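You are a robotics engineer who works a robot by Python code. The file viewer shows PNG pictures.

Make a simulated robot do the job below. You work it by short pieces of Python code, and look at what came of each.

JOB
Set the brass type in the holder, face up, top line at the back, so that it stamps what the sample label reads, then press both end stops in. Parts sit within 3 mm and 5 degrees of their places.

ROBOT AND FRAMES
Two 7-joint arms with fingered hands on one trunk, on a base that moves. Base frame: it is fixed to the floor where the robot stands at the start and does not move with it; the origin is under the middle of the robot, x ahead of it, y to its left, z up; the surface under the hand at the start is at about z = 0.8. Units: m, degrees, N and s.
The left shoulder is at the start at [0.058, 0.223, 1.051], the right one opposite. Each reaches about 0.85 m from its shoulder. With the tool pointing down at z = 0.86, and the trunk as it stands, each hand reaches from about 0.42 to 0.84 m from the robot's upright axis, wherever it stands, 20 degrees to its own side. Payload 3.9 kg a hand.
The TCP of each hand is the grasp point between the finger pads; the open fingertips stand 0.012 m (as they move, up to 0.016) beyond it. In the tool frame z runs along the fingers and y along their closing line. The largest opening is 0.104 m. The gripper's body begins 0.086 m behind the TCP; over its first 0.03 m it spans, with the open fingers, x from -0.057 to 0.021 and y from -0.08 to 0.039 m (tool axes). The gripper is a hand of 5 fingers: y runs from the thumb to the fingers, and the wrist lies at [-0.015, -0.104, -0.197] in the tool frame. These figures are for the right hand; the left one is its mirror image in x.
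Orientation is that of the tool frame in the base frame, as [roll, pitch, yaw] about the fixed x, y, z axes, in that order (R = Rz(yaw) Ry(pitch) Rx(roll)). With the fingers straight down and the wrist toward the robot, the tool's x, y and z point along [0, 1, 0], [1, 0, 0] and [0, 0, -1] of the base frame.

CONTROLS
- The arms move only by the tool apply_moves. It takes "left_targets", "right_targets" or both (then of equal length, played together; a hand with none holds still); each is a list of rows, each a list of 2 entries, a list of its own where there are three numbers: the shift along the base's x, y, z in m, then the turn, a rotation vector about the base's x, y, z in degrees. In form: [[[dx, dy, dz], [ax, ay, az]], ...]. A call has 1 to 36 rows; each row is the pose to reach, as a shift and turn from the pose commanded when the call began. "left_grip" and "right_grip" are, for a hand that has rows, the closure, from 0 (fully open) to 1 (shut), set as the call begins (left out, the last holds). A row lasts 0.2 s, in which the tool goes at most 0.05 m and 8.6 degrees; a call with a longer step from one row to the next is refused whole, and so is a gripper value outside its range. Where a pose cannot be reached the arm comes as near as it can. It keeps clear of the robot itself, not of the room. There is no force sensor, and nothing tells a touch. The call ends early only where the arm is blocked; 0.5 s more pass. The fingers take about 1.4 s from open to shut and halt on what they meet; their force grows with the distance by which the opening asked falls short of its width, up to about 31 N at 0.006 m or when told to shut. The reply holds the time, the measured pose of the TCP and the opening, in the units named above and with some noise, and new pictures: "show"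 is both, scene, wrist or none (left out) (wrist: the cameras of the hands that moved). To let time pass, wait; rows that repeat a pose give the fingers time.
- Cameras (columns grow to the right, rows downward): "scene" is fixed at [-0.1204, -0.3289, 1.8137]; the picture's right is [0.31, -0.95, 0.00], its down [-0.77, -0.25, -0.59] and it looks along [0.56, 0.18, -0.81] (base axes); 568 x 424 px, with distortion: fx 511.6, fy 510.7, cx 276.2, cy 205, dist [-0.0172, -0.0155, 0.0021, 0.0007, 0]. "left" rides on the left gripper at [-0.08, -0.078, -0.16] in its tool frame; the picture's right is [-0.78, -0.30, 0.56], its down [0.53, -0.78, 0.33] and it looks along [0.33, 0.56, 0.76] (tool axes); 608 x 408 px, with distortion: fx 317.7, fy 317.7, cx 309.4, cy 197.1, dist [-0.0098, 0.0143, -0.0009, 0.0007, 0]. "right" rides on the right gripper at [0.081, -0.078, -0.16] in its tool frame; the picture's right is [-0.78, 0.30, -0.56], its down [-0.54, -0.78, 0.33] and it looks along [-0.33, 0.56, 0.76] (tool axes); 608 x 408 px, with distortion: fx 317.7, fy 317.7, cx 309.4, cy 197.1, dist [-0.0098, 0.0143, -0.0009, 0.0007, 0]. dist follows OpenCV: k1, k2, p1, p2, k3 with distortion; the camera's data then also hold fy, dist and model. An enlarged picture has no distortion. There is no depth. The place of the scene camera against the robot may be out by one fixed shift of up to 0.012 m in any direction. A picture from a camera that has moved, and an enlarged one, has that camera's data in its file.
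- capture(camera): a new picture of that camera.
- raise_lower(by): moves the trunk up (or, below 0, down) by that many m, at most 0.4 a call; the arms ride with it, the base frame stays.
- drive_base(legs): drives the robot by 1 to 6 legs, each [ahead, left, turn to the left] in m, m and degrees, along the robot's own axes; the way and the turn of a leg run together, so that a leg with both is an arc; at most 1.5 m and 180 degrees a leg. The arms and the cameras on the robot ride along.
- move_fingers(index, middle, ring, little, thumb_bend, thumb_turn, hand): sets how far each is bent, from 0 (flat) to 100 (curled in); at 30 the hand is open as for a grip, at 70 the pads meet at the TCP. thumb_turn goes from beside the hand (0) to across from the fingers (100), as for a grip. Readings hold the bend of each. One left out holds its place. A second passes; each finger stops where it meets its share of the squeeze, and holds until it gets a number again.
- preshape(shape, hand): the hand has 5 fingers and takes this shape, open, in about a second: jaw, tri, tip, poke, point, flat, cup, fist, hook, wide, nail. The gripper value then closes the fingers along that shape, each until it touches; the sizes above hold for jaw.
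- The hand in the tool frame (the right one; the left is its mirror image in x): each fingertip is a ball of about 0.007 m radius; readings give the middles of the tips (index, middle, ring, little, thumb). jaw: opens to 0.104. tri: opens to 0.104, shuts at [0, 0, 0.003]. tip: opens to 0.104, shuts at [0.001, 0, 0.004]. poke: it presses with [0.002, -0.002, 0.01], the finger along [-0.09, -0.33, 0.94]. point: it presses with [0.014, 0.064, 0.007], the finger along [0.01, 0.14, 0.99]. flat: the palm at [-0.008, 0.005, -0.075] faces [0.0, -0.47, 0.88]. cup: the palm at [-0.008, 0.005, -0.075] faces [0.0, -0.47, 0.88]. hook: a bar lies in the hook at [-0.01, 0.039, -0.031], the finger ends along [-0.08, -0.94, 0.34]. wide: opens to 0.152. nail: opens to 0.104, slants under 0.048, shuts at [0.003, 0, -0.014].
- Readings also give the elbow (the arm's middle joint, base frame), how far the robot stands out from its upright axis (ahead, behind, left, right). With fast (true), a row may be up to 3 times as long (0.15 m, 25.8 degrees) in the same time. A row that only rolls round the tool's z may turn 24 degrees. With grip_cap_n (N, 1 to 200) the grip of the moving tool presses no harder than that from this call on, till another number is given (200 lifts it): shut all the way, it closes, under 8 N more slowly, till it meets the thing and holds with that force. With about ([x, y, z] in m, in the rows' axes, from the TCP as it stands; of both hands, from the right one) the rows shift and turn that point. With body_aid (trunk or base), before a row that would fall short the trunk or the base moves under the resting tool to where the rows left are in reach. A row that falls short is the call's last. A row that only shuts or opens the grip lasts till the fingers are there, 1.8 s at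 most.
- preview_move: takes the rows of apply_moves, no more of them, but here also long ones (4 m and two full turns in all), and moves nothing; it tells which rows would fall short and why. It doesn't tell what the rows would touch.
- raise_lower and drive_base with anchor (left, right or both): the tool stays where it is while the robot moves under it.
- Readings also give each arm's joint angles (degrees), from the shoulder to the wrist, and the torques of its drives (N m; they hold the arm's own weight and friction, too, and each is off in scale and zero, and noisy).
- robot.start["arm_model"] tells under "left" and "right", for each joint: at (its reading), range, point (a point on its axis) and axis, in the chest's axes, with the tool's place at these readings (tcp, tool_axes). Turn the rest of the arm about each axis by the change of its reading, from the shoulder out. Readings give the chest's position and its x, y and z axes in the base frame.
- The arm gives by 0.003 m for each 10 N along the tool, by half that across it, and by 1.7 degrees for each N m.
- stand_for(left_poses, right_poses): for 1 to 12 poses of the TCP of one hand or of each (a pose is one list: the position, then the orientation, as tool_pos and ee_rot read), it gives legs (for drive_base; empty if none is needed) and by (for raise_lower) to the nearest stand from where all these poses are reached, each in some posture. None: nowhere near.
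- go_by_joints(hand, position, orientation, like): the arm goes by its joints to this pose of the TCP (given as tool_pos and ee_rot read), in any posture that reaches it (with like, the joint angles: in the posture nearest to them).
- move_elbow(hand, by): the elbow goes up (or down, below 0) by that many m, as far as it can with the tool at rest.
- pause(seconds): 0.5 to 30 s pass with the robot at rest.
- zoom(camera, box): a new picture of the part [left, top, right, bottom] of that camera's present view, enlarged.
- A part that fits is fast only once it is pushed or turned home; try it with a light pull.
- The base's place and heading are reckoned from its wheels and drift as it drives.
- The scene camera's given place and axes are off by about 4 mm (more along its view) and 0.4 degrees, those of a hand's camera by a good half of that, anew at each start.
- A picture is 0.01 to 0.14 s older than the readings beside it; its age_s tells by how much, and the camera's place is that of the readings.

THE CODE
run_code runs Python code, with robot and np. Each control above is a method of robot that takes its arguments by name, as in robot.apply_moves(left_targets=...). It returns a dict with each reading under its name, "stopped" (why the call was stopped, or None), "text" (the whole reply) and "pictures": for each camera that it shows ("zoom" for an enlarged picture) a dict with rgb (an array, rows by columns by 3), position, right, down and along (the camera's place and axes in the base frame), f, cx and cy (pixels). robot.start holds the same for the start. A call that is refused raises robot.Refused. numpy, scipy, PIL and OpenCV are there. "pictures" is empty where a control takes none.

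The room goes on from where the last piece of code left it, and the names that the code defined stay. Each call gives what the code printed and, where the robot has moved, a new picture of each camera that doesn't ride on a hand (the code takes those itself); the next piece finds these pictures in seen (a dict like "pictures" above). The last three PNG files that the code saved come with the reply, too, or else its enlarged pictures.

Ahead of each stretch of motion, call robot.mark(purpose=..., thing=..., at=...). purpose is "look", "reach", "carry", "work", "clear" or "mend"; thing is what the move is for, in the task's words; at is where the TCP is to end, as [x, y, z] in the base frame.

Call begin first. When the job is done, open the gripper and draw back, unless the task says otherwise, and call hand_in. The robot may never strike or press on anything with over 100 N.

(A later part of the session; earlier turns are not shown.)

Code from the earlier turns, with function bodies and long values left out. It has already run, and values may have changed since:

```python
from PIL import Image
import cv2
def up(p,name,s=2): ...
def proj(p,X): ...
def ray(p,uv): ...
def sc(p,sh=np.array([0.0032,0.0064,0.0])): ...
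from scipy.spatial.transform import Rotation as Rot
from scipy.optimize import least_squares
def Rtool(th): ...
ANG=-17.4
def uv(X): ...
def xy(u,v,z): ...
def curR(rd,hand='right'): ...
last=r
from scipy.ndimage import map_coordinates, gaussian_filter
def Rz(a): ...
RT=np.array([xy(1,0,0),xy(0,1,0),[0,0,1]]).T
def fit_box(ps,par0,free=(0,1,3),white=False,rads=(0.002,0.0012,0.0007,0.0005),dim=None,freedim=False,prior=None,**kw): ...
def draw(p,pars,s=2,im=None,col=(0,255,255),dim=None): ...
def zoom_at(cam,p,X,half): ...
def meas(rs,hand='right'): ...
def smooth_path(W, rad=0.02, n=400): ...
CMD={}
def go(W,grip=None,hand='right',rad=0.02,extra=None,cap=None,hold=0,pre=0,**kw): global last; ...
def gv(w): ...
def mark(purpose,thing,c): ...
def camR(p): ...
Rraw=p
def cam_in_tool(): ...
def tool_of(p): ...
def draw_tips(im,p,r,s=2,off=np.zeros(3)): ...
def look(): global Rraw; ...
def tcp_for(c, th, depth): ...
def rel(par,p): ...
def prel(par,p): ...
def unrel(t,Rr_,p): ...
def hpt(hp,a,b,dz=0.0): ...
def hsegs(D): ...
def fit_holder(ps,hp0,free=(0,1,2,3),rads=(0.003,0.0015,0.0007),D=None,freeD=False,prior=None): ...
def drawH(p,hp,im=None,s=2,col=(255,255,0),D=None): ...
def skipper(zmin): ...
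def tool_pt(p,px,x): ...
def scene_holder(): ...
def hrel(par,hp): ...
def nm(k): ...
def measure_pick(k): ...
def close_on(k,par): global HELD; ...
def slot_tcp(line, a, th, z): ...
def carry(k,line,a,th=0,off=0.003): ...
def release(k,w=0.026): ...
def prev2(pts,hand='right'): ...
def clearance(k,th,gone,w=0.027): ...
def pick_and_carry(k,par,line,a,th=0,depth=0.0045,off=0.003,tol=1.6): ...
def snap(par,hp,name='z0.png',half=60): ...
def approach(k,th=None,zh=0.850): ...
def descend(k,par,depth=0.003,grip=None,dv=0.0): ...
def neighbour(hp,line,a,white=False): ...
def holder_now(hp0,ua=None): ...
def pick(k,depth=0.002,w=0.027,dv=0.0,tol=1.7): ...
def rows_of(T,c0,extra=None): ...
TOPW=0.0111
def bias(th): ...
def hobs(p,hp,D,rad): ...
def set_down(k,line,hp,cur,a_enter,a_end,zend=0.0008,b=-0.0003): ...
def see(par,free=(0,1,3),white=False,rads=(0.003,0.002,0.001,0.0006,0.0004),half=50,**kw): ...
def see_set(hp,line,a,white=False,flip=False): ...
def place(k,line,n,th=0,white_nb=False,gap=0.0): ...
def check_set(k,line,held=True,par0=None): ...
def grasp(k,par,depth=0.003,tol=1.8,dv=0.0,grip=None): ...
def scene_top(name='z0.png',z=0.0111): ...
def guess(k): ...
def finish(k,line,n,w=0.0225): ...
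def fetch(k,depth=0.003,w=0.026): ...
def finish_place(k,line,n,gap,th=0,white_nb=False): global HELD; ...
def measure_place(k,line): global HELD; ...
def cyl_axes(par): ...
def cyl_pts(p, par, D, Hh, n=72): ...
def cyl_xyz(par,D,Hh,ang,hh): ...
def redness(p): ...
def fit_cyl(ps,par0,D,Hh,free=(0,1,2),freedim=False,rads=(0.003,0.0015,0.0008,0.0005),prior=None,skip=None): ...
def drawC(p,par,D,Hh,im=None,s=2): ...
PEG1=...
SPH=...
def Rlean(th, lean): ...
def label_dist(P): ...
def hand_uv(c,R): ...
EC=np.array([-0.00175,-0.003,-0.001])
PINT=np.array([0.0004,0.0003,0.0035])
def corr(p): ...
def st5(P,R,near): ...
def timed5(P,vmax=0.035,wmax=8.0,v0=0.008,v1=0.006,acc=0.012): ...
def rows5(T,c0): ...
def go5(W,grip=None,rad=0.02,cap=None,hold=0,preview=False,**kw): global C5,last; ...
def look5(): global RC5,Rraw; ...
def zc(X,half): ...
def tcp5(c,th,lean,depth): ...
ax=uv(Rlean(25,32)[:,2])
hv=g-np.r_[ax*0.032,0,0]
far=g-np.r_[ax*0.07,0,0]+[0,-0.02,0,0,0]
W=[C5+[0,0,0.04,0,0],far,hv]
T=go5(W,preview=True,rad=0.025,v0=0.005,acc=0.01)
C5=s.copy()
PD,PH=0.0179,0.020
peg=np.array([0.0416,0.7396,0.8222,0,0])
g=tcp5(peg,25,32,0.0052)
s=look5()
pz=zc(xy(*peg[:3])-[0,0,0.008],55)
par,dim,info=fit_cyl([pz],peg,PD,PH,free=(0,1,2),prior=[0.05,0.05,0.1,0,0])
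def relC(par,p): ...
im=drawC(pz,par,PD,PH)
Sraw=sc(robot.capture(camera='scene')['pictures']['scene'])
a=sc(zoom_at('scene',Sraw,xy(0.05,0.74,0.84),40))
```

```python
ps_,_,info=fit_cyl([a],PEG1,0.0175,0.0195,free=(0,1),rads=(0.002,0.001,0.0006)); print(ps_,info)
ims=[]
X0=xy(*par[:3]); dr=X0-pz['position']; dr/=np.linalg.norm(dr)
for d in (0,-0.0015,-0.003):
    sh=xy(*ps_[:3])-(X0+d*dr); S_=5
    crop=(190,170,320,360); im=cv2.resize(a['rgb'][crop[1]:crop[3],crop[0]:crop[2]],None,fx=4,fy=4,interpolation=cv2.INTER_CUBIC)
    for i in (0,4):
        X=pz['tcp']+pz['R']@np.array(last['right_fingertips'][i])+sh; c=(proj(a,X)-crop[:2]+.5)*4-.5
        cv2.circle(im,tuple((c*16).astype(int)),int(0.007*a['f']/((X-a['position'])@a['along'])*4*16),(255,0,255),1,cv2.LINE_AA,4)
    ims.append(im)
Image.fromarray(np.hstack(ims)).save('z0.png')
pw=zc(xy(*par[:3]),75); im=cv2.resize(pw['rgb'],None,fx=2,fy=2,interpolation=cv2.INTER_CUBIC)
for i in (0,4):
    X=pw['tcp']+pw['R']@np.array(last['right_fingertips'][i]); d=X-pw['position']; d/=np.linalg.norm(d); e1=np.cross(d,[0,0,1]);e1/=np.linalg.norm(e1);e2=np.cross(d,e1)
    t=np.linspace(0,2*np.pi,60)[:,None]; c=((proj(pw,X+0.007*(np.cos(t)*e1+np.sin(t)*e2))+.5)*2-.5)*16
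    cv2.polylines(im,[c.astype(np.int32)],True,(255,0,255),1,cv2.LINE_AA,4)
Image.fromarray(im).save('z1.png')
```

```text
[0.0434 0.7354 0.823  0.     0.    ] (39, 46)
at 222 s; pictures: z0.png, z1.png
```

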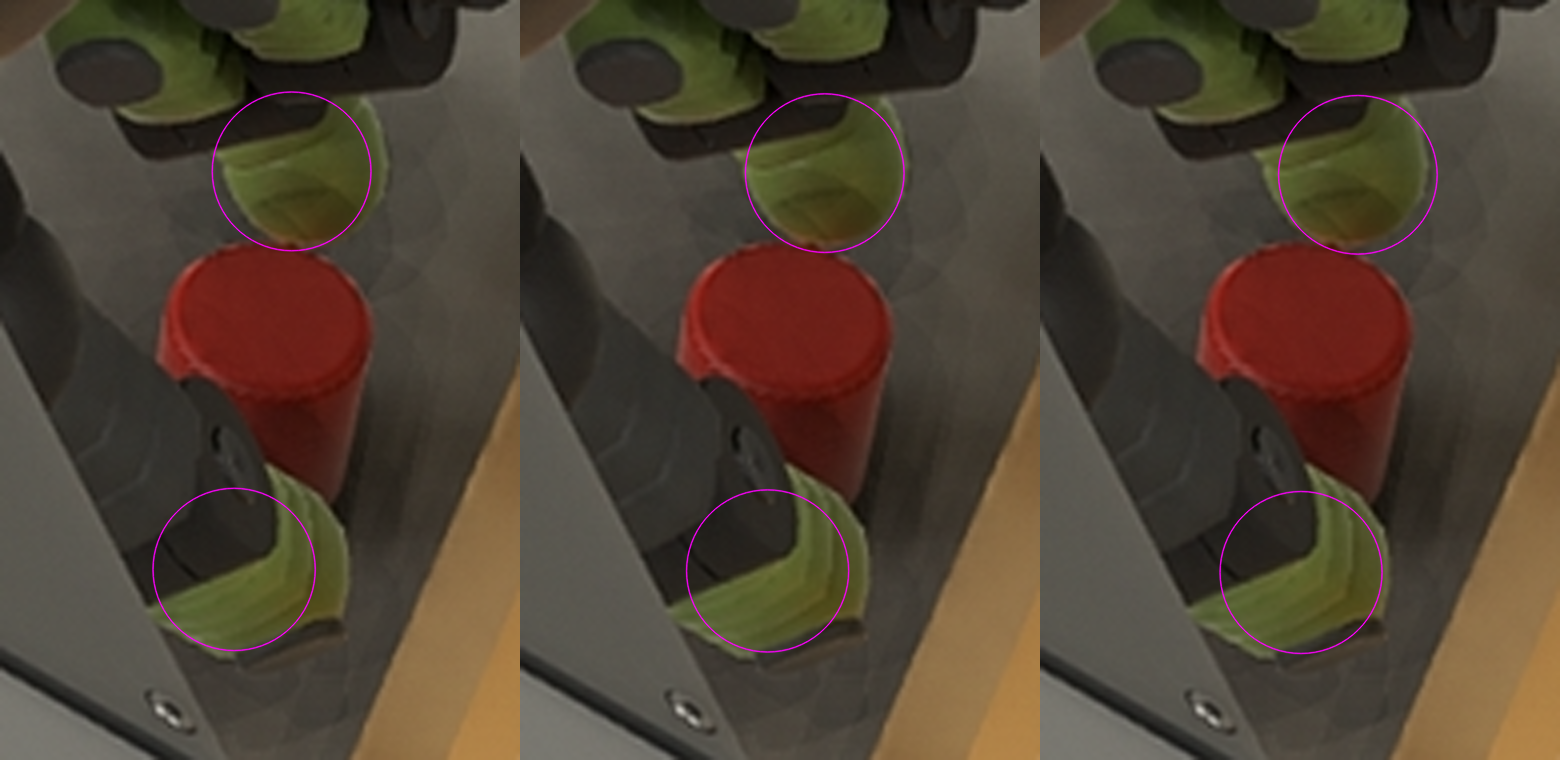

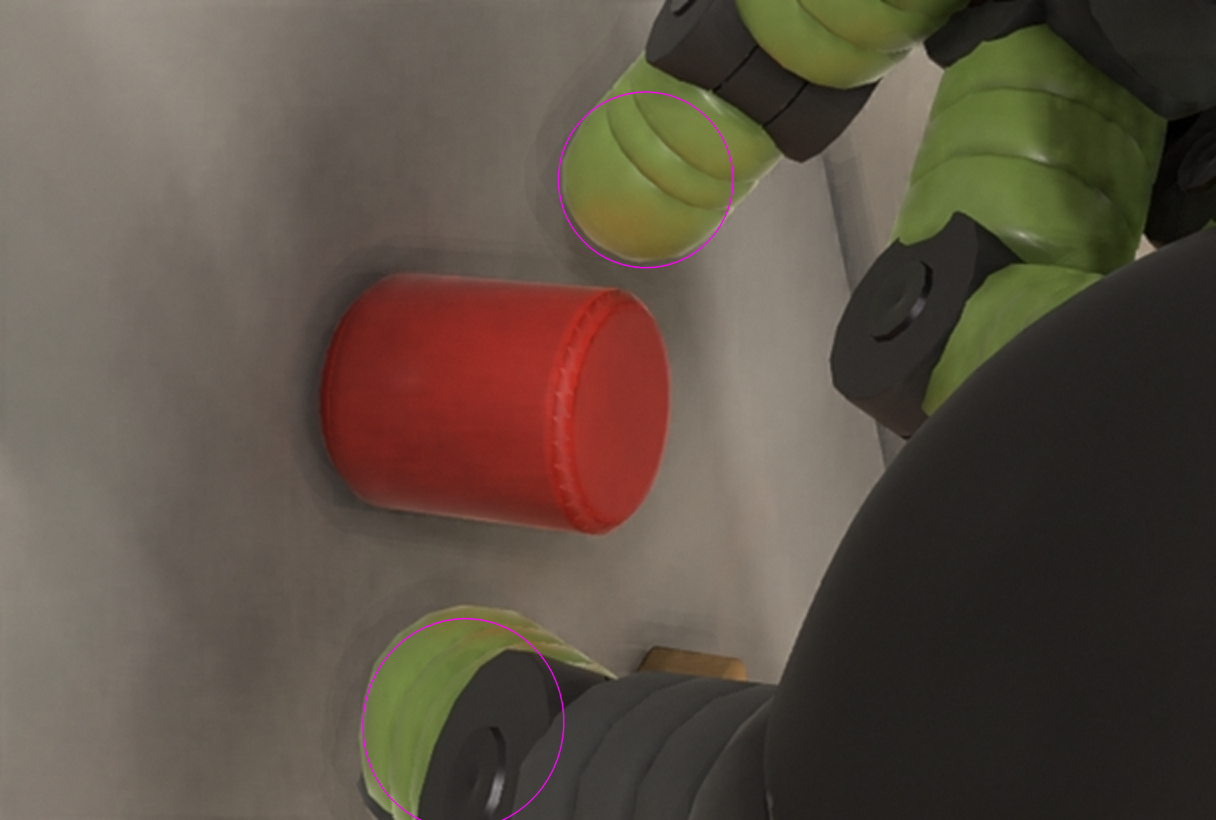

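```python
PD,PH=0.01775,0.01985
par=np.r_[uv(X0-0.0017*dr),0,0]
go5([C5],grip=1.0,cap=10)
s=look5(); pz=zc(xy(*par[:3])-[0,0,0.008],55)
par2,dim,info=fit_cyl([pz],par,PD,PH,free=(0,1,2,3,4),prior=[0.05,0.05,0.1,0.3,0.3]); print(par2,info)
HC=relC(par2,pz); print('grip point in tool',(HC[0]-HC[1]*0.0052)*1e3,HC[1])
Image.fromarray(drawC(pz,par2,PD,PH)).save('z0.png')
Sraw=sc(robot.capture(camera='scene')['pictures']['scene']); a=sc(zoom_at('scene',Sraw,xy(0.045,0.74,0.825),24)); up(a,'z1.png')
```

```text
t 223.1 rows 1 stop None at [ 0.0397  0.7371  0.8204 24.953  32.0001] err [-0.7 -1.6  0.2 -0.   0. ] w 0.0099 tips [0.0013, 0.0113, 0.005] [0.0005, -0.0157, 0.003]
cam state [ 0.0419  0.7373  0.8206 25.0132 31.8873] vs cmd [ 1.56 -1.41  0.38  0.01 -0.11] pitch 0.21
[ 0.0408  0.7364  0.822   2.5204 -5.1771] (71, 74)
grip point in tool [ 2.691  -0.2903  2.6762] [-0.4404  0.002  -0.8978]
at 223 s; pictures: scene, z0.png, z1.png
```

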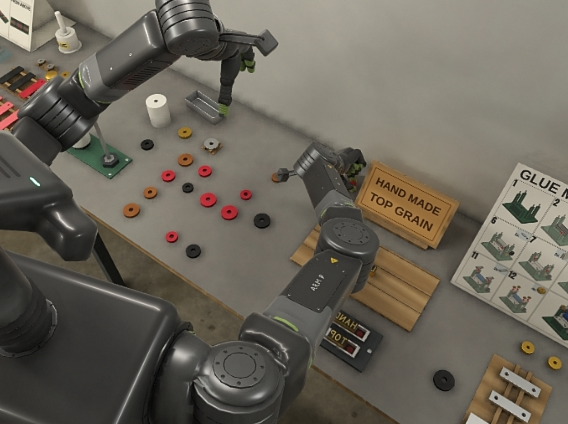

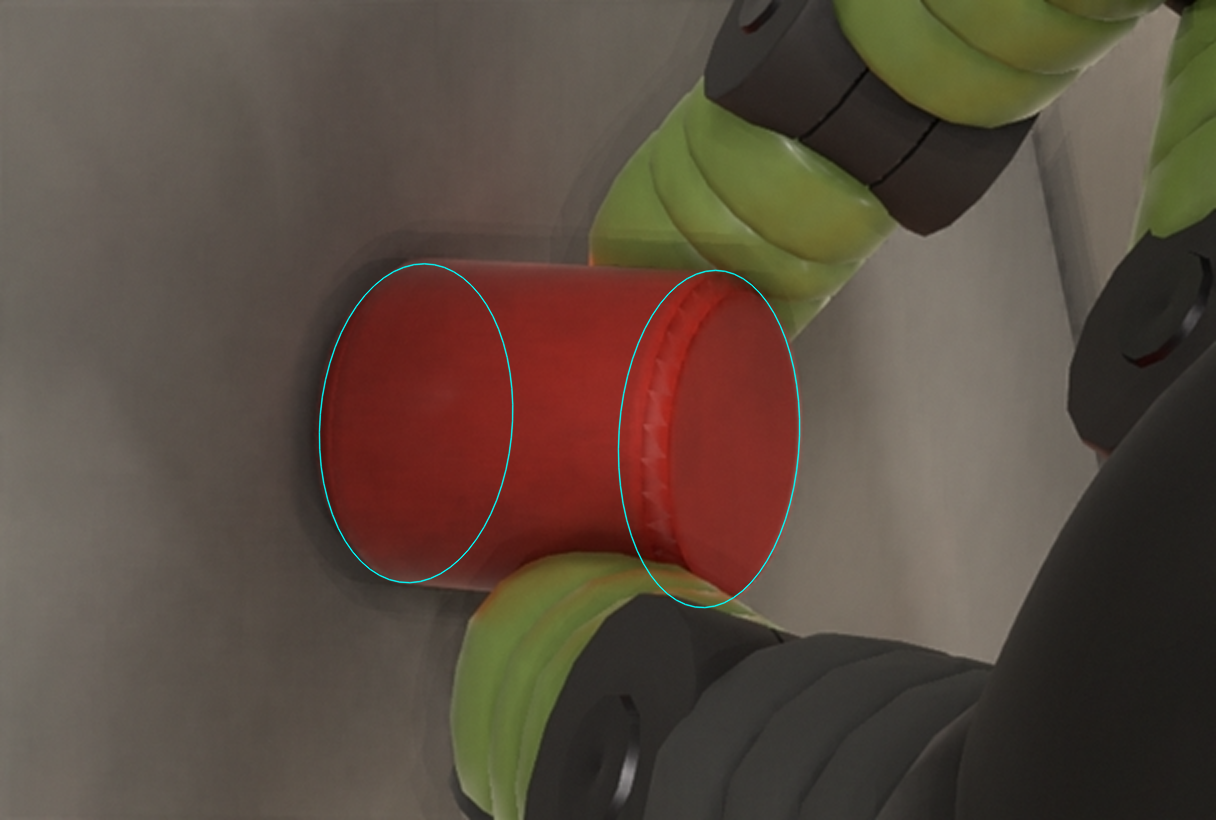

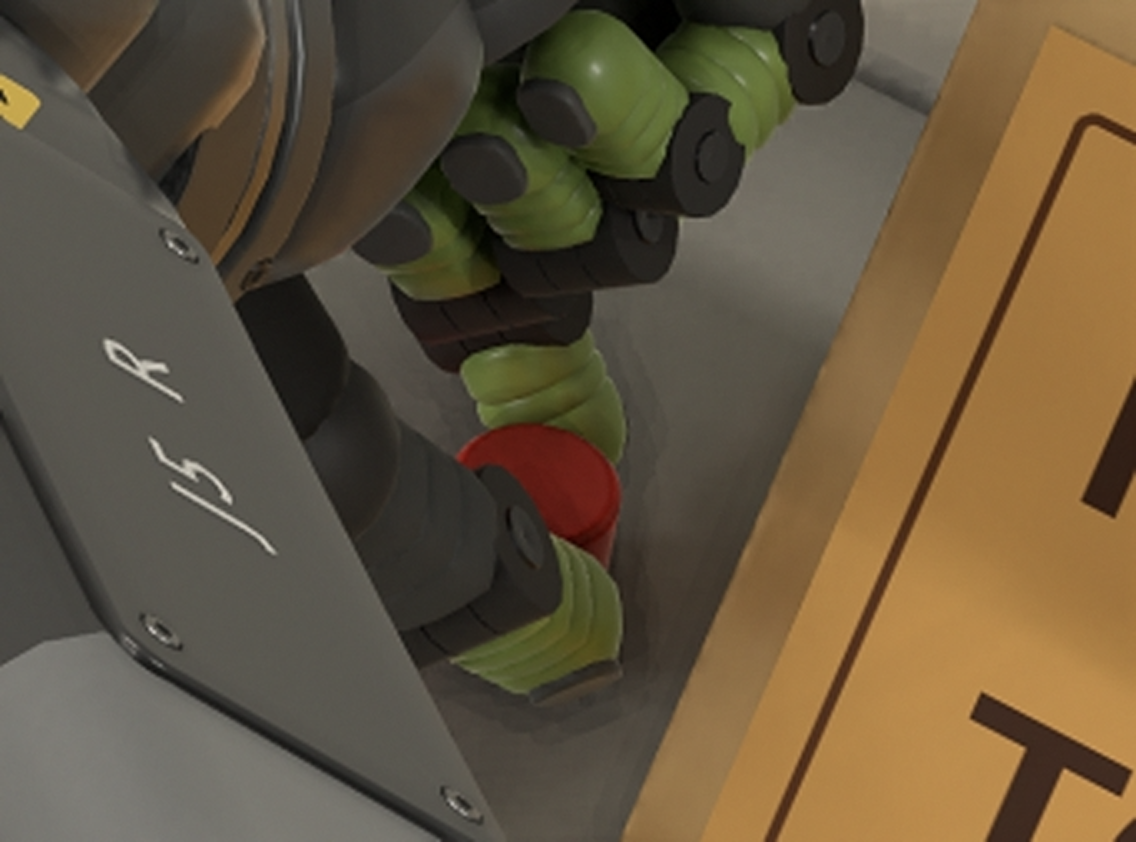

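```python
HPC=np.array([0.1205,0.4123,0.8196,-0.1])
c=uv(hpt(HPC,0.1273,-0.04)); th=0; ln=30
hv=np.r_[np.array([c[0],c[1],0.859])-RT.T@Rlean(th,ln)@HC[0],th,ln]
W=[C5+np.r_[-0.018,-0.012,0.05,0,0],np.r_[0.04,0.62,0.878,18,32],np.r_[hv[0],hv[1],0.876,th,ln],hv]
T=go5(W,preview=True,rad=0.03,v0=0.005,acc=0.01)
cl=[round(float((label_dist(hand_uv(t[:3],Rlean(t[3],t[4])))-SPH[:,3]).min()*1e3)) for t in T]; print(cl)
assert min(cl)>8
mark('carry','end stop',hv-[0,0,0.027,0,0])
go5(W,rad=0.03,v0=0.005,acc=0.01)
s=look5(); C5=s.copy(); up(Rraw,'z1.png')
def unrelC(HC,p):
    c=uv(p['tcp']+p['R']@HC[0]); n=RT.T@p['R']@HC[1]; return np.r_[c,-np.degrees(n[1]),np.degrees(n[0])]
p0=unrelC(HC,RC5); pz=zc(xy(*p0[:3])-[0,0,0.01],55)
par2,dim,info=fit_cyl([pz],p0,PD,PH,free=(0,1,2,3,4),prior=[0.1,0.1,0.1,0.3,0.3],rads=(0.002,0.001,0.0006)); print(p0,par2,info)
Image.fromarray(drawC(pz,par2,PD,PH)).save('z0.png')
```

```text
17 every row is in reach
right fingertips at the last pose, as now bent (base frame): [[0.29, -0.353, 0.852], [0.281, -0.33, 0.908], [0.275, -0.338, 0.923], [0.272, -0.344, 0.934], [0.264, -0.346, 0.855]]
[16, 22, 35, 45, 60, 79, 98, 120, 142, 164, 186, 208, 231, 255, 274, 282, 280]
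t 227.7 rows 17 stop None at [ 0.2503  0.3702  0.8593 -0.05   30.0001] err [ 1.2 -2.2  1.8 -0.1  0. ] w 0.0105 tips [0.0013, 0.0113, 0.005] [0.0022, -0.0139, 0.0025]
cam state [ 0.2507  0.371   0.8589  0.0965 29.9835] vs cmd [ 1.67 -1.34  1.38  0.1  -0.02] pitch -0.06
[ 0.2494  0.3707  0.8604 -0.1717 -3.851 ] [ 0.2479  0.3711  0.8598  0.858  -3.6368] (71, 72)
at 228 s; pictures: scene, z1.png, z0.png
```

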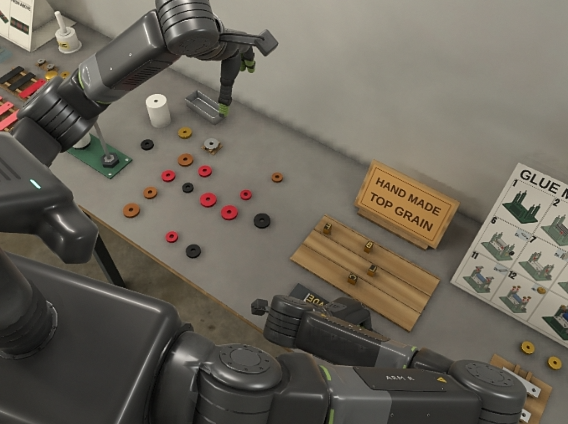

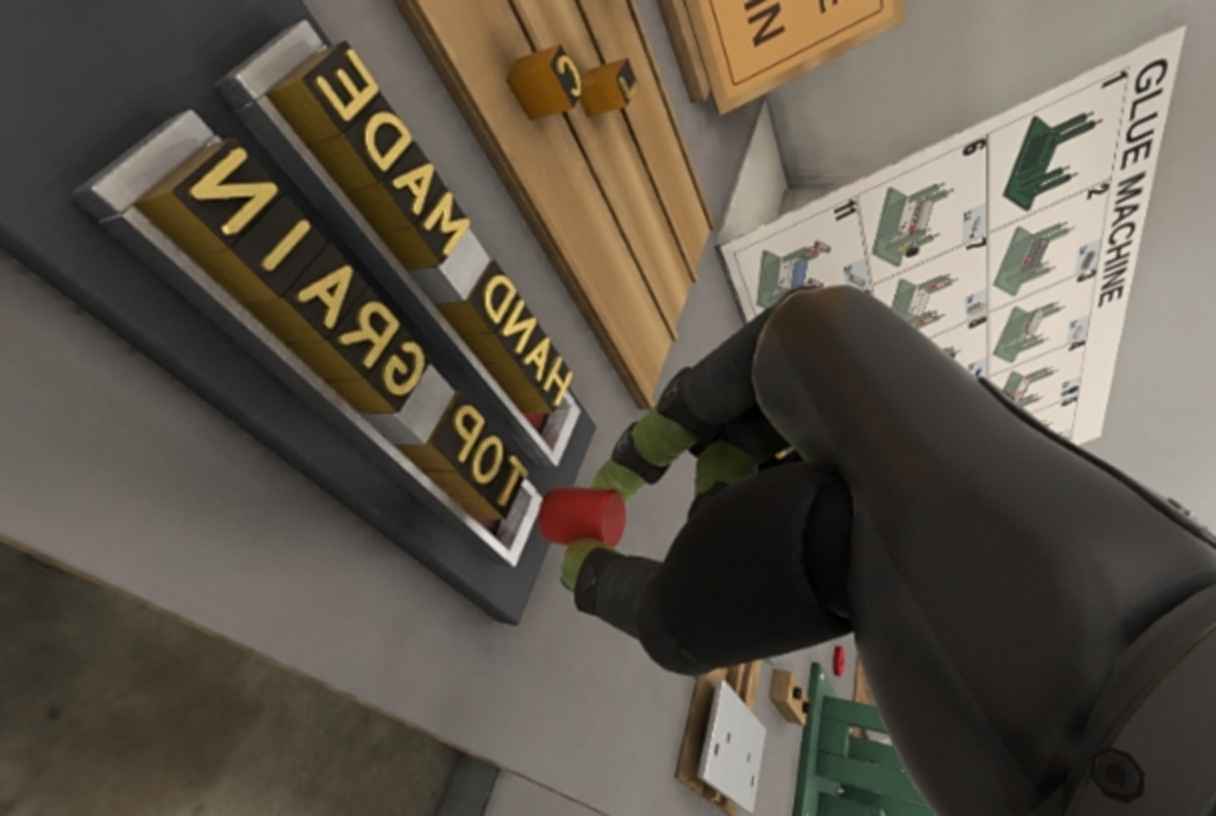

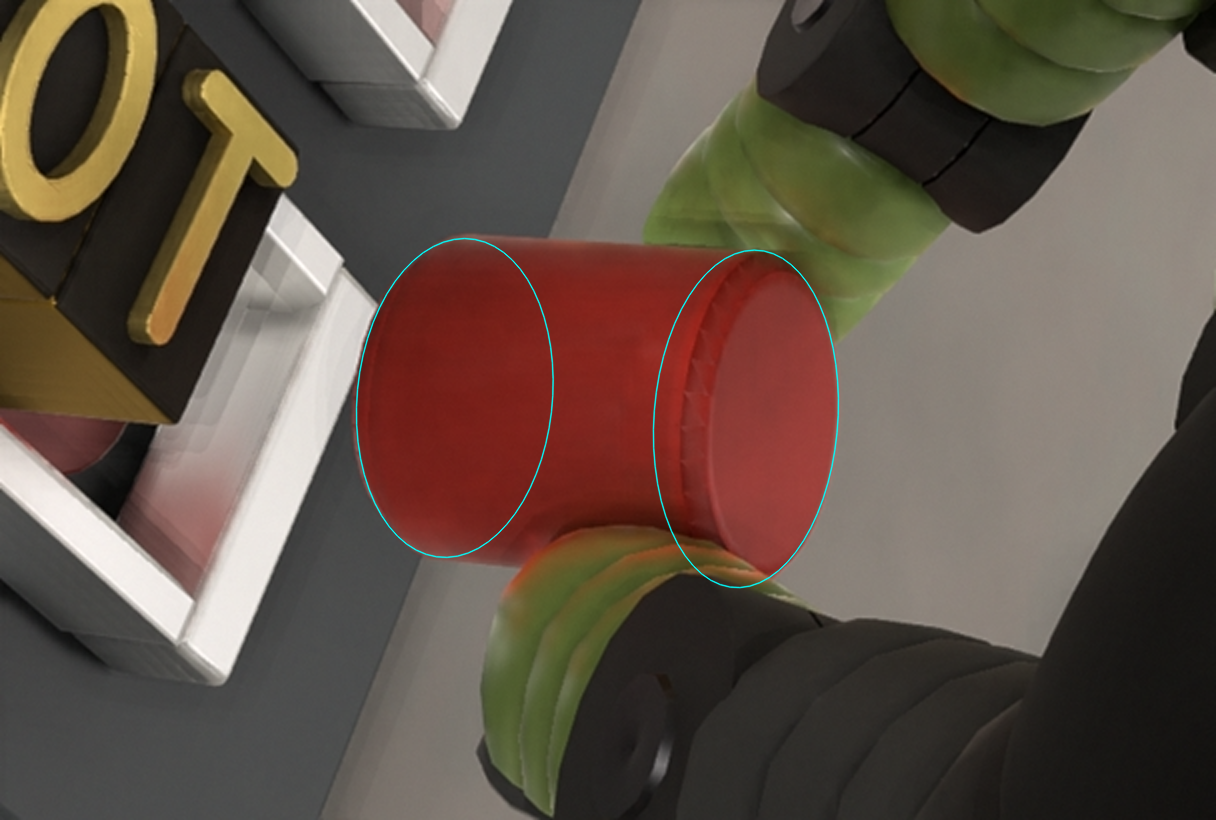

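```python
def prof_edges(p,par,D,hs_,sg,rad=0.0012):
    out=[]; im=cv2.GaussianBlur(p['rgb'].astype(np.float32),(0,0),0.6)
    c,R=cyl_axes(par); d=R.T@(p['position']-c); a0=np.arctan2(d[1],d[0]); b=np.arccos(D/2/np.hypot(d[0],d[1])); cen=proj(p,cyl_xyz(par,0,PH,0,.5))
    for h_ in hs_:
        X=cyl_xyz(par,D,PH,a0+sg*b,h_); c2=proj(p,X); t=proj(p,cyl_xyz(par,D,PH,a0+sg*b,h_+.01))-c2; t/=np.linalg.norm(t); n=np.array([-t[1],t[0]])
        if n@(c2-cen)<0: n=-n
        ppm=p['f']/((X-p['position'])@p['along']); ts=np.arange(-rad*ppm,rad*ppm,0.25)
        v=np.mean([[map_coordinates(im[...,k],[(c2+ts[:,None]*n+j*t)[:,1],(c2+ts[:,None]*n+j*t)[:,0]],order=1) for k in range(3)] for j in (-3,-1.5,0,1.5,3)],0)
        g=np.gradient(v[0]-v[1]); g2=np.linalg.norm(np.gradient(v,axis=1),axis=0)
        out.append((round(float(ts[np.argmin(gaussian_filter(g,2))]/ppm*1e3),2),round(float(ts[np.argmax(gaussian_filter(g2,2))]/ppm*1e3),2)))
    return out
parU=np.r_[uv(X0-0.0017*dr),0,0]
for sg in (1,-1): print('upright',sg,prof_edges(pw,parU,0.018,np.linspace(.15,.85,8),sg))
pz=zc(xy(*p0[:3])-[0,0,0.01],50)
for sg in (1,-1): print('held',sg,prof_edges(pz,par2,0.018,np.linspace(.15,.85,8),sg))
def crop(p,X,half,S=4):
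    c=proj(p,X).astype(int); im=p['rgb'][max(c[1]-half,0):c[1]+half,max(c[0]-int(half*1.3),0):c[0]+int(half*1.3)]
    im=(255*(im/255.)**0.7).astype(np.uint8); return cv2.resize(im,None,fx=S,fy=S,interpolation=cv2.INTER_CUBIC),(max(c[0]-int(half*1.3),0),max(c[1]-half,0))
im,o=crop(pz,xy(*par2[:3])-[0,0,0.01],115); Image.fromarray(im).save('z0.png'); print(o)
def holder_c(hp0):
    zs=[]
    for u in (0.14,0.19,0.245):
        X=xy(u,0.39,0.82); c=proj(RC5,X)
        if -40<c[0]<648 and -40<c[1]<448: zs.append(zc(X,85))
    hp,_,info=fit_holder(zs,hp0,prior=[0.1,0.1,0.1,0.1]); return hp,info,zs
hp,info,zs=holder_c(HPC); print(hp,info)
Image.fromarray(drawH(zs[-1],hp)).save('z1.png'); Image.fromarray(drawH(zs[0],hp)).save('z2.png')
```

```text
upright 1 [(-0.1, -0.28), (-0.05, -0.27), (-0.08, -0.31), (-0.08, -0.04), (-0.07, -0.04), (-0.07, -0.03), (-0.1, -0.06), (-0.1, -0.06)]
upright -1 [(-0.04, 0.08), (-0.03, -0.14), (-0.06, -0.18), (-0.06, -0.21), (-0.01, -0.21), (-0.01, -0.28), (-0.0, 0.03), (0.0, 0.04)]
held 1 [(-0.52, -0.57), (-1.2, 0.26), (-0.73, -1.2), (-0.9, -0.9), (-0.43, -0.38), (-0.35, -1.0), (0.01, 0.03), (0.01, 0.04)]
held -1 [(-0.16, -0.16), (-0.13, -0.01), (-0.1, -0.08), (-0.07, -0.12), (-0.04, -0.09), (-0.01, -0.13), (0.08, 0.08), (0.08, 0.11)]
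(np.int64(146), np.int64(79))
[0.1212 0.4114 0.8201 0.0204] (132, 136, [0, 0, 21, 0, 0, 0, 0, 48, 1, 0, 21, 0, 1, 16, 0, 20])
at 228 s; pictures: z0.png, z1.png, z2.png
```

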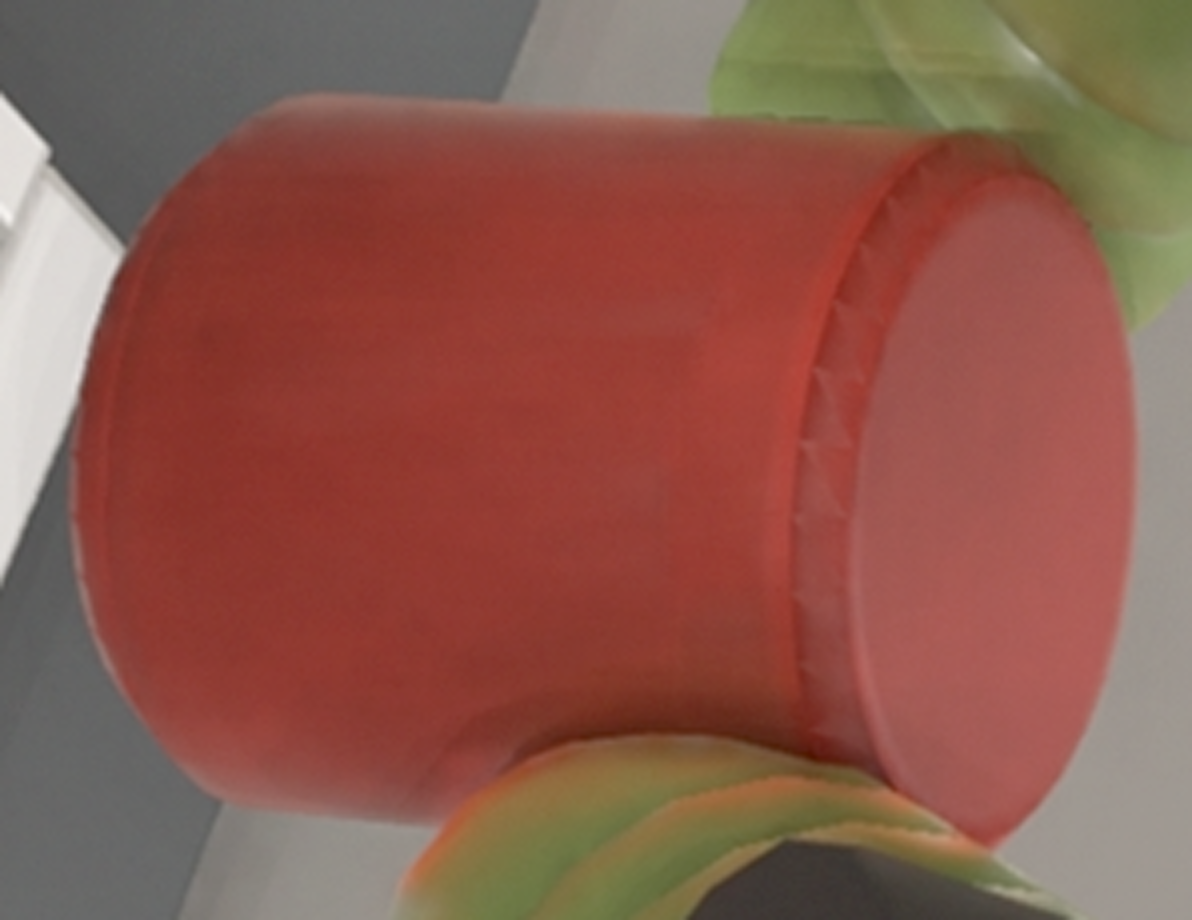

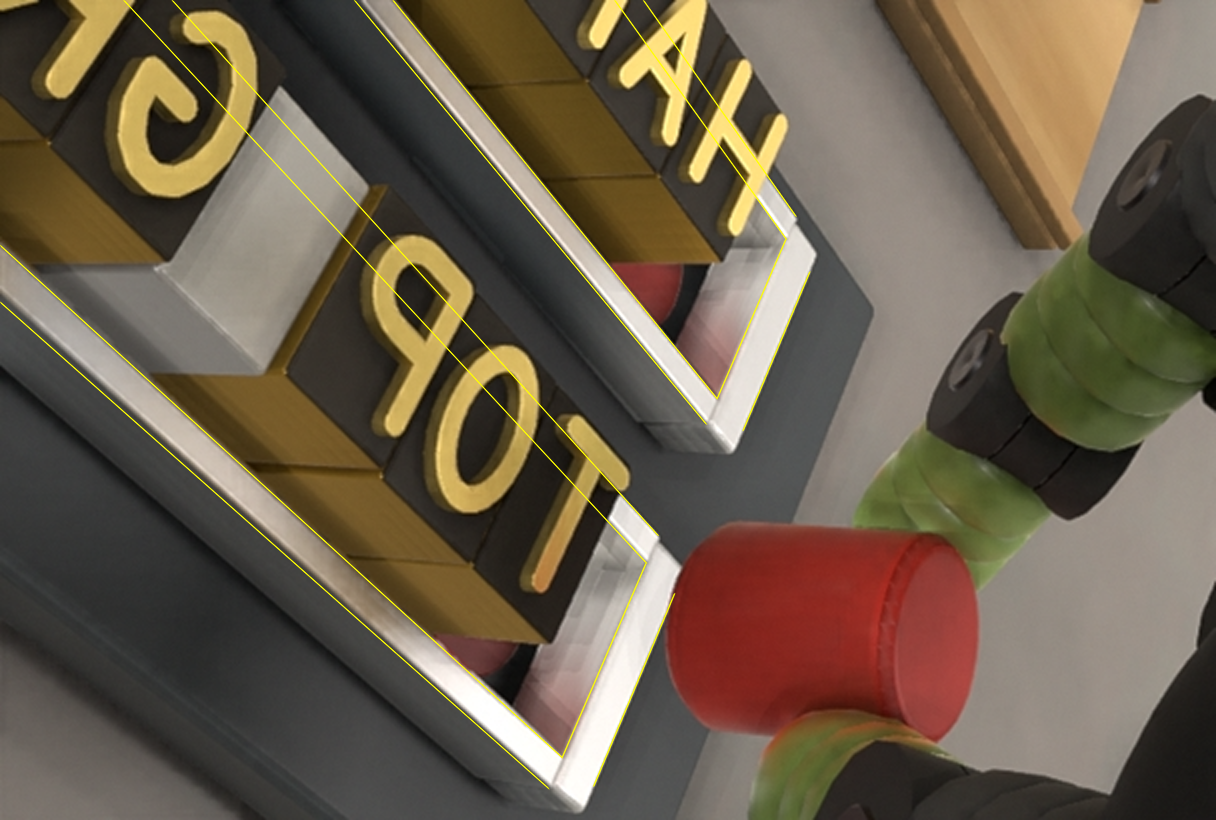

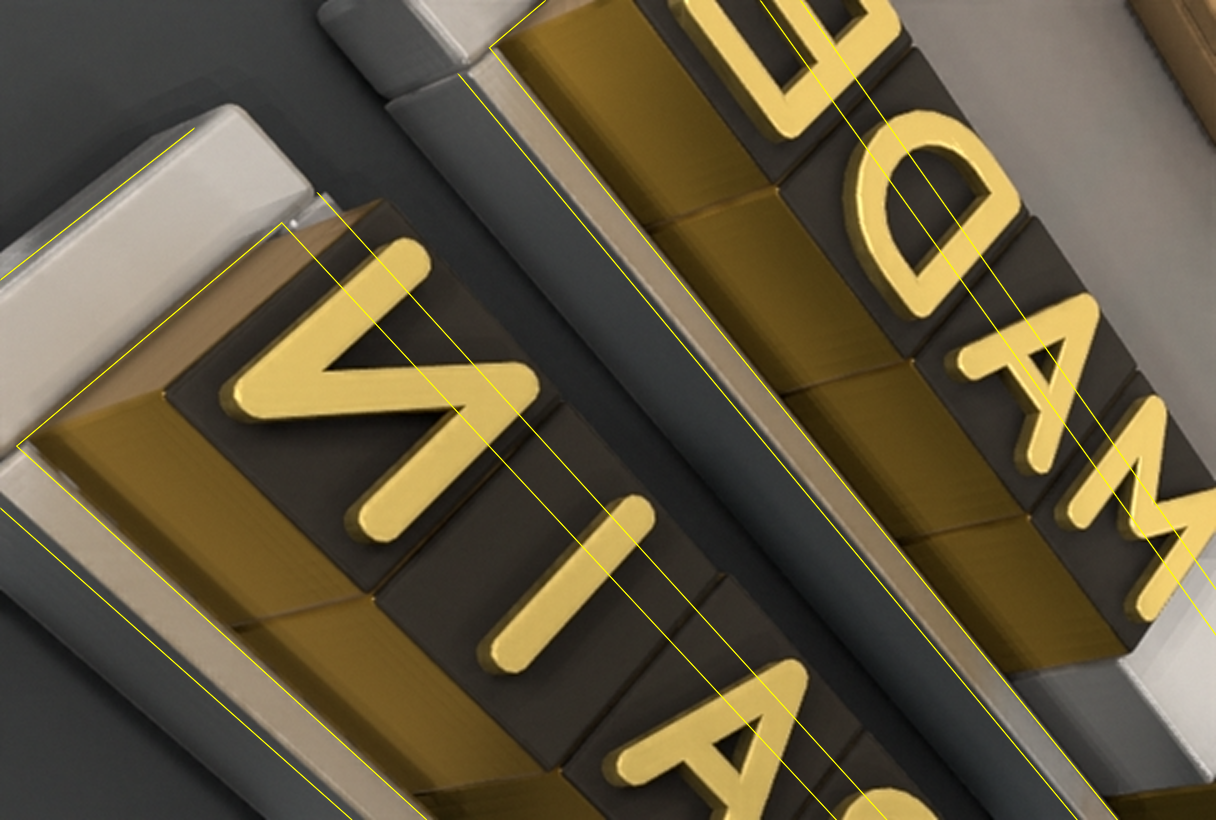

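```python
def cpx(pts,o,S=4): return (np.array(pts,float)+.5)/S-.5+np.array(o)
def ring_res(p,par,r_,hh,pts):
    t=np.linspace(0,2*np.pi,720); c,R=cyl_axes(par); X=c+np.stack([r_*np.cos(t),r_*np.sin(t),np.full_like(t,-hh)],-1)@R.T; q=proj(p,X); cen=q.mean(0)
    out=[]
    for a in pts:
        i=np.argmin(((q-a)**2).sum(1)); tg=q[(i+1)%719]-q[i-1 if i else -2]; tg/=np.linalg.norm(tg); n=np.array([-tg[1],tg[0]]); n*=np.sign(n@(q[i]-cen)); out.append((a-q[i])@n)
    return np.array(out)
def side_res(p,par,r_,pts):
    c,R=cyl_axes(par); out=[]
    for a in pts:
        d=ray(p,a); n=np.cross(d,R[:,2]); n/=np.linalg.norm(n); out.append((abs((c-p['position'])@n)-r_)*p['f']/((c-p['position'])@p['along']))
    return np.array(out)
def fit_cham(p,par0,P,dims0=(0.0078,0.0012,0.0205),freed=True,R_=0.00895):
    def un(x): return np.array(par0)+x[:5]*[1e-3,1e-3,1e-3,1,1],(np.array(dims0)+x[5:]*1e-3 if freed else np.array(dims0))
    def f(x):
        par,(r1,ch,H_)=un(x)
        return np.r_[side_res(p,par,R_,P['side']),ring_res(p,par,r1,0,P['top']),ring_res(p,par,R_,ch,P['ch']),ring_res(p,par,r1,H_,P['bot']),x*1e-3]
    s_=least_squares(f,np.zeros(5+3*freed),loss='soft_l1',diff_step=None,x_scale=1.0,jac='3-point'); par,dm=un(s_.x); return par,dm,np.abs(s_.fun).mean()
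P1=dict(side=cpx([(330,93),(500,102),(700,117),(900,130),(240,806),(330,814),(420,823)],o),
 top=cpx([(852,520),(858,430),(880,335),(925,255),(985,195),(858,620),(880,725),(925,795),(1137,480),(1128,590),(1100,700),(1060,775),(1125,345),(1095,235)],o),
 ch=cpx([(793,560),(797,460),(812,360),(845,255),(900,175),(800,700)],o), bot=cpx([(73,500),(85,360),(120,270),(85,600)],o))
pc,dm,e=fit_cham(pz,par2,P1); print(pc,dm*1e3,e)
def in_holder(par,hp,line,H_=0.02):
    c,R=cyl_axes(par); out=[]
    for hh in (0,H_):
        q=uv(c-R[:,2]*hh); d=Rz(-hp[3])@(q-hp[:3]); out.append(d+[0,line*0.04,0])
    return np.array(out)
print(in_holder(pc,hp,1,dm[2])*1e3); print('mid in tool',(relC(pc,pz)[0]-relC(pc,pz)[1]*0.0052)*1e3)
print('top height over tcp now',(pc[2]-s[2])*1e3)
imU,oU=crop(pw,xy(*parU[:3])-[0,0,0.01],80,6); Image.fromarray(imU).save('z0.png'); print(oU)
pT,info,_=None,None,None
pzT=zc(xy(*uv(hpt(hp,0.1108,-0.04,0.006))),50)
pT,info=fit_box([pzT],np.r_[uv(hpt(hp,0.1108,-0.04,TOPW)),0],skip=skipper(hp[2]+0.003),rads=(0.0015,0.0008,0.0005)); print('T',hrel(pT,hp)*[1e3,1e3,1e3,1],info)
Image.fromarray(drawH(pzT,hp,draw(pzT,[pT]))).save('z1.png')
```

```text
[ 0.2487  0.3714  0.861  -1.6816  1.9433] [ 7.6177  0.9495 21.9719] 0.46126822582901067
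[[127.5163  -0.0408  40.8365]
 [126.7711  -0.6852  18.8867]]
mid in tool [3.4551 0.2603 1.5606]
top height over tcp now 2.116094699046722
(np.int64(144), np.int64(119))
T [110.6989 -39.9786  -0.       0.1864] (56, 65)
at 228 s; pictures: z0.png, z1.png
```

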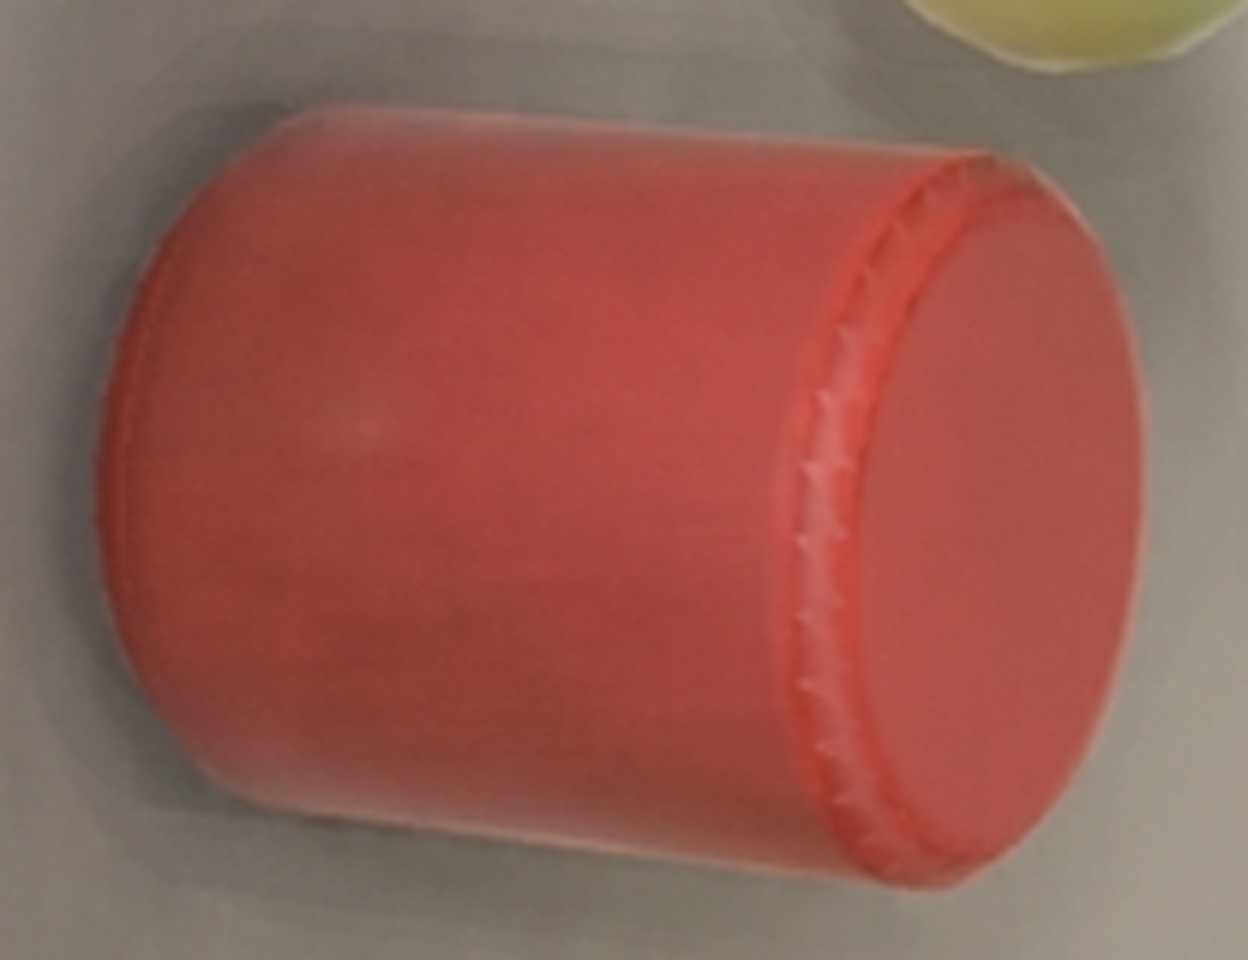

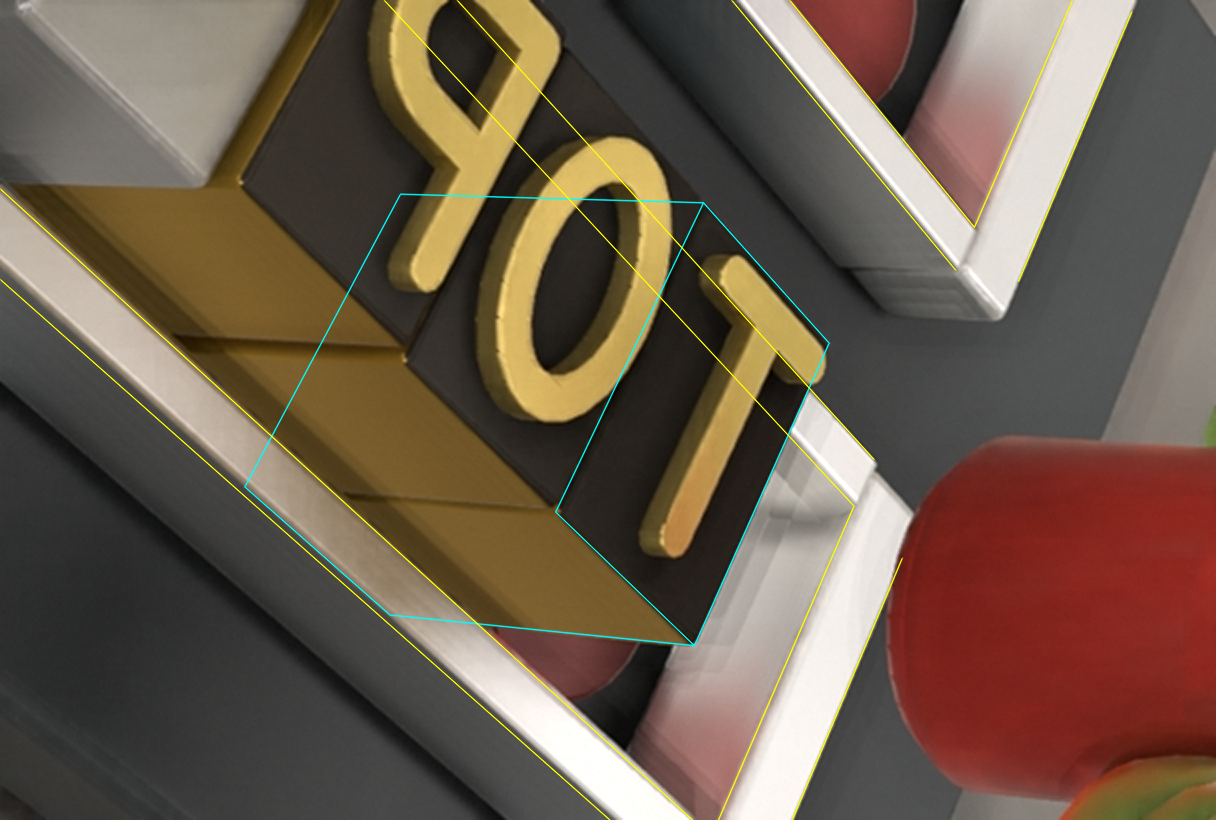

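```python
PU=dict(side=cpx([(350,102),(500,112),(700,132),(900,150),(300,809),(500,835),(700,860),(850,879)],oU,6),
 top=cpx([(856,520),(866,430),(890,330),(930,245),(985,196),(856,620),(870,740),(905,820),(1146,480),(1138,600),(1108,720),(1060,810),(1135,360),(1105,255)],oU,6),
 ch=cpx([(792,560),(800,460),(820,360),(860,260),(915,182),(793,700),(815,790)],oU,6), bot=cpx([(97,500),(112,380),(145,275),(110,600)],oU,6))
pu,dmu,e=fit_cham(pw,parU,PU); print(pu,dmu*1e3,e,'vs',parU, 'top over tcp',(pu[2]-uv(pw['tcp'])[2])*1e3)
pc2,_,e=fit_cham(pz,pc,P1,dims0=dmu,freed=False); print(pc2,e); print(in_holder(pc2,hp,1,dmu[2])*1e3)
```

```text
[ 0.0422  0.739   0.8227 -1.598   1.0918] [ 8.3225  1.3579 21.0524] 0.3051780175157616 vs [0.0418 0.7384 0.8224 0.     0.    ] top over tcp 2.2414159798923583
[ 0.2489  0.3714  0.8609 -2.9102  4.9958] 0.9314229061085475
[[127.6909  -0.0422  40.7214]
 [125.858   -1.1091  19.7761]]
at 228 s; pictures: none, as the robot has not moved
```

```python
HC=relC(pc,pz); PH2=0.0215
top_target=uv(hpt(hp,0.1276,-0.04+0.0002,0.0))
def tcp_for_top(c,th,ln): return np.r_[np.array(c)-RT.T@Rlean(th,ln)@HC[0],th,ln]
ln=C5[4]+1.2
gA=tcp_for_top(top_target+[0,0,0.0365],C5[3],ln); gB=tcp_for_top(top_target+[0,0,0.0185],C5[3],ln); print(gA-C5,gB-C5)
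mark('carry','end stop',gB-[0,0,0.006,0,0])
go5([gA,gB],rad=0.002,vmax=0.005,v0=0.003,v1=0.002,acc=0.002)
s=look5(); hp,info,zs=holder_c(hp); print(hp,info[:2])
p0=unrelC(HC,RC5); print(in_holder(p0,hp,1,PH2)*1e3)
pz=zc(xy(*p0[:3])-[0,0,0.012],60); im=drawC(pz,p0,0.0179,PH2); Image.fromarray(im).save('z0.png')
```

```text
[ 0.0001  0.0002 -0.0043  0.      1.2   ] [ 0.0001  0.0002 -0.0223  0.      1.2   ]
t 229.1 rows 6 stop None at [ 0.2496  0.372   0.8346  0.1482 31.2001] err [-1.3  0.7 -2.   0.1  0. ] w 0.0105 tips [0.0013, 0.0113, 0.005] [0.0022, -0.0139, 0.0025]
cam state [ 0.2503  0.3722  0.8357  0.0959 31.0531] vs cmd [-0.61  0.92 -0.83 -0.   -0.13] pitch 0.06
[ 0.1206  0.4129  0.8196 -0.2457] (85, 87)
[[127.7581   0.195   18.1637]
 [127.4327  -0.3923  -3.3258]]
at 229 s; pictures: scene, z0.png
```

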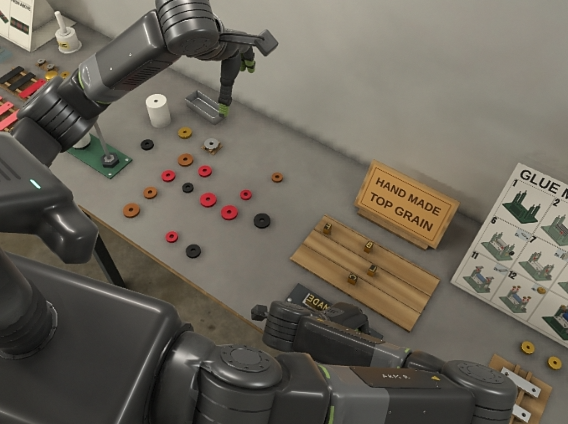

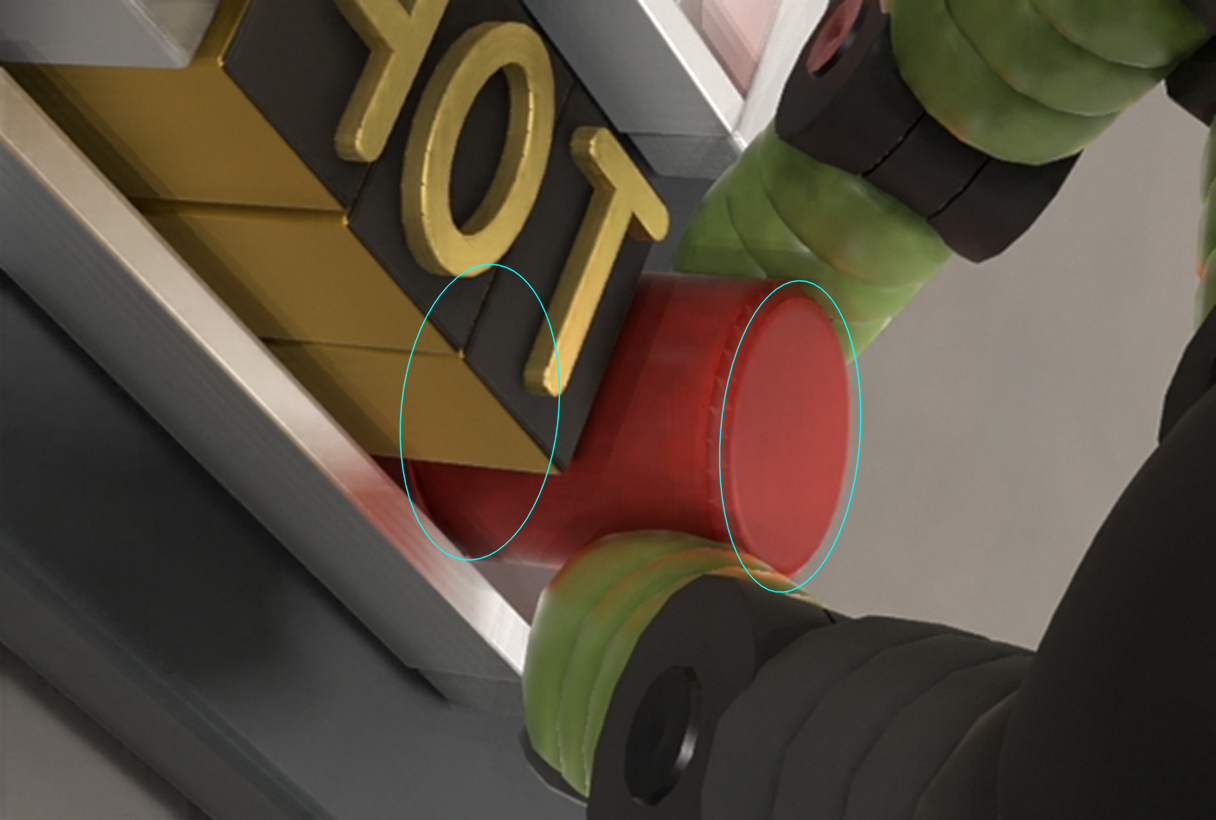

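```python
mark('work','end stop',C5-[0,0,0.0065,0,0])
go5([C5-[0,0,0.0068,0,0]],vmax=0.0025,v0=0.002,v1=0.002,acc=0.002,hold=1)
s=look5(); hp,info,zs=holder_c(hp); print(hp,info[:2])
p0=unrelC(HC,RC5); print(in_holder(p0,hp,1,PH2)*1e3, last['right_joint torques'])
pz=zc(xy(*p0[:3])-[0,0,0.010],60); im=drawC(pz,p0,0.0179,PH2); Image.fromarray(im).save('z0.png')
```

```text
t 230.0 rows 4 stop None at [ 0.249   0.3718  0.8307  0.1    31.2   ] err [-1.9  0.5  0.9  0.   0. ] w 0.0102 tips [0.0013, 0.0113, 0.005] [0.0017, -0.0149, 0.0029]
cam state [ 0.2492  0.3718  0.8303  0.0757 31.0556] vs cmd [-1.69  0.55  0.49 -0.02 -0.13] pitch 0.14
[ 0.1204  0.4126  0.8191 -0.3102] (66, 67)
[[126.9081   0.2599  13.1895]
 [126.5838  -0.2959  -8.3008]] [6.31, 5.26, 2.91, 3.79, -0.31, -0.1, -0.2]
at 230 s; pictures: scene, z0.png
```

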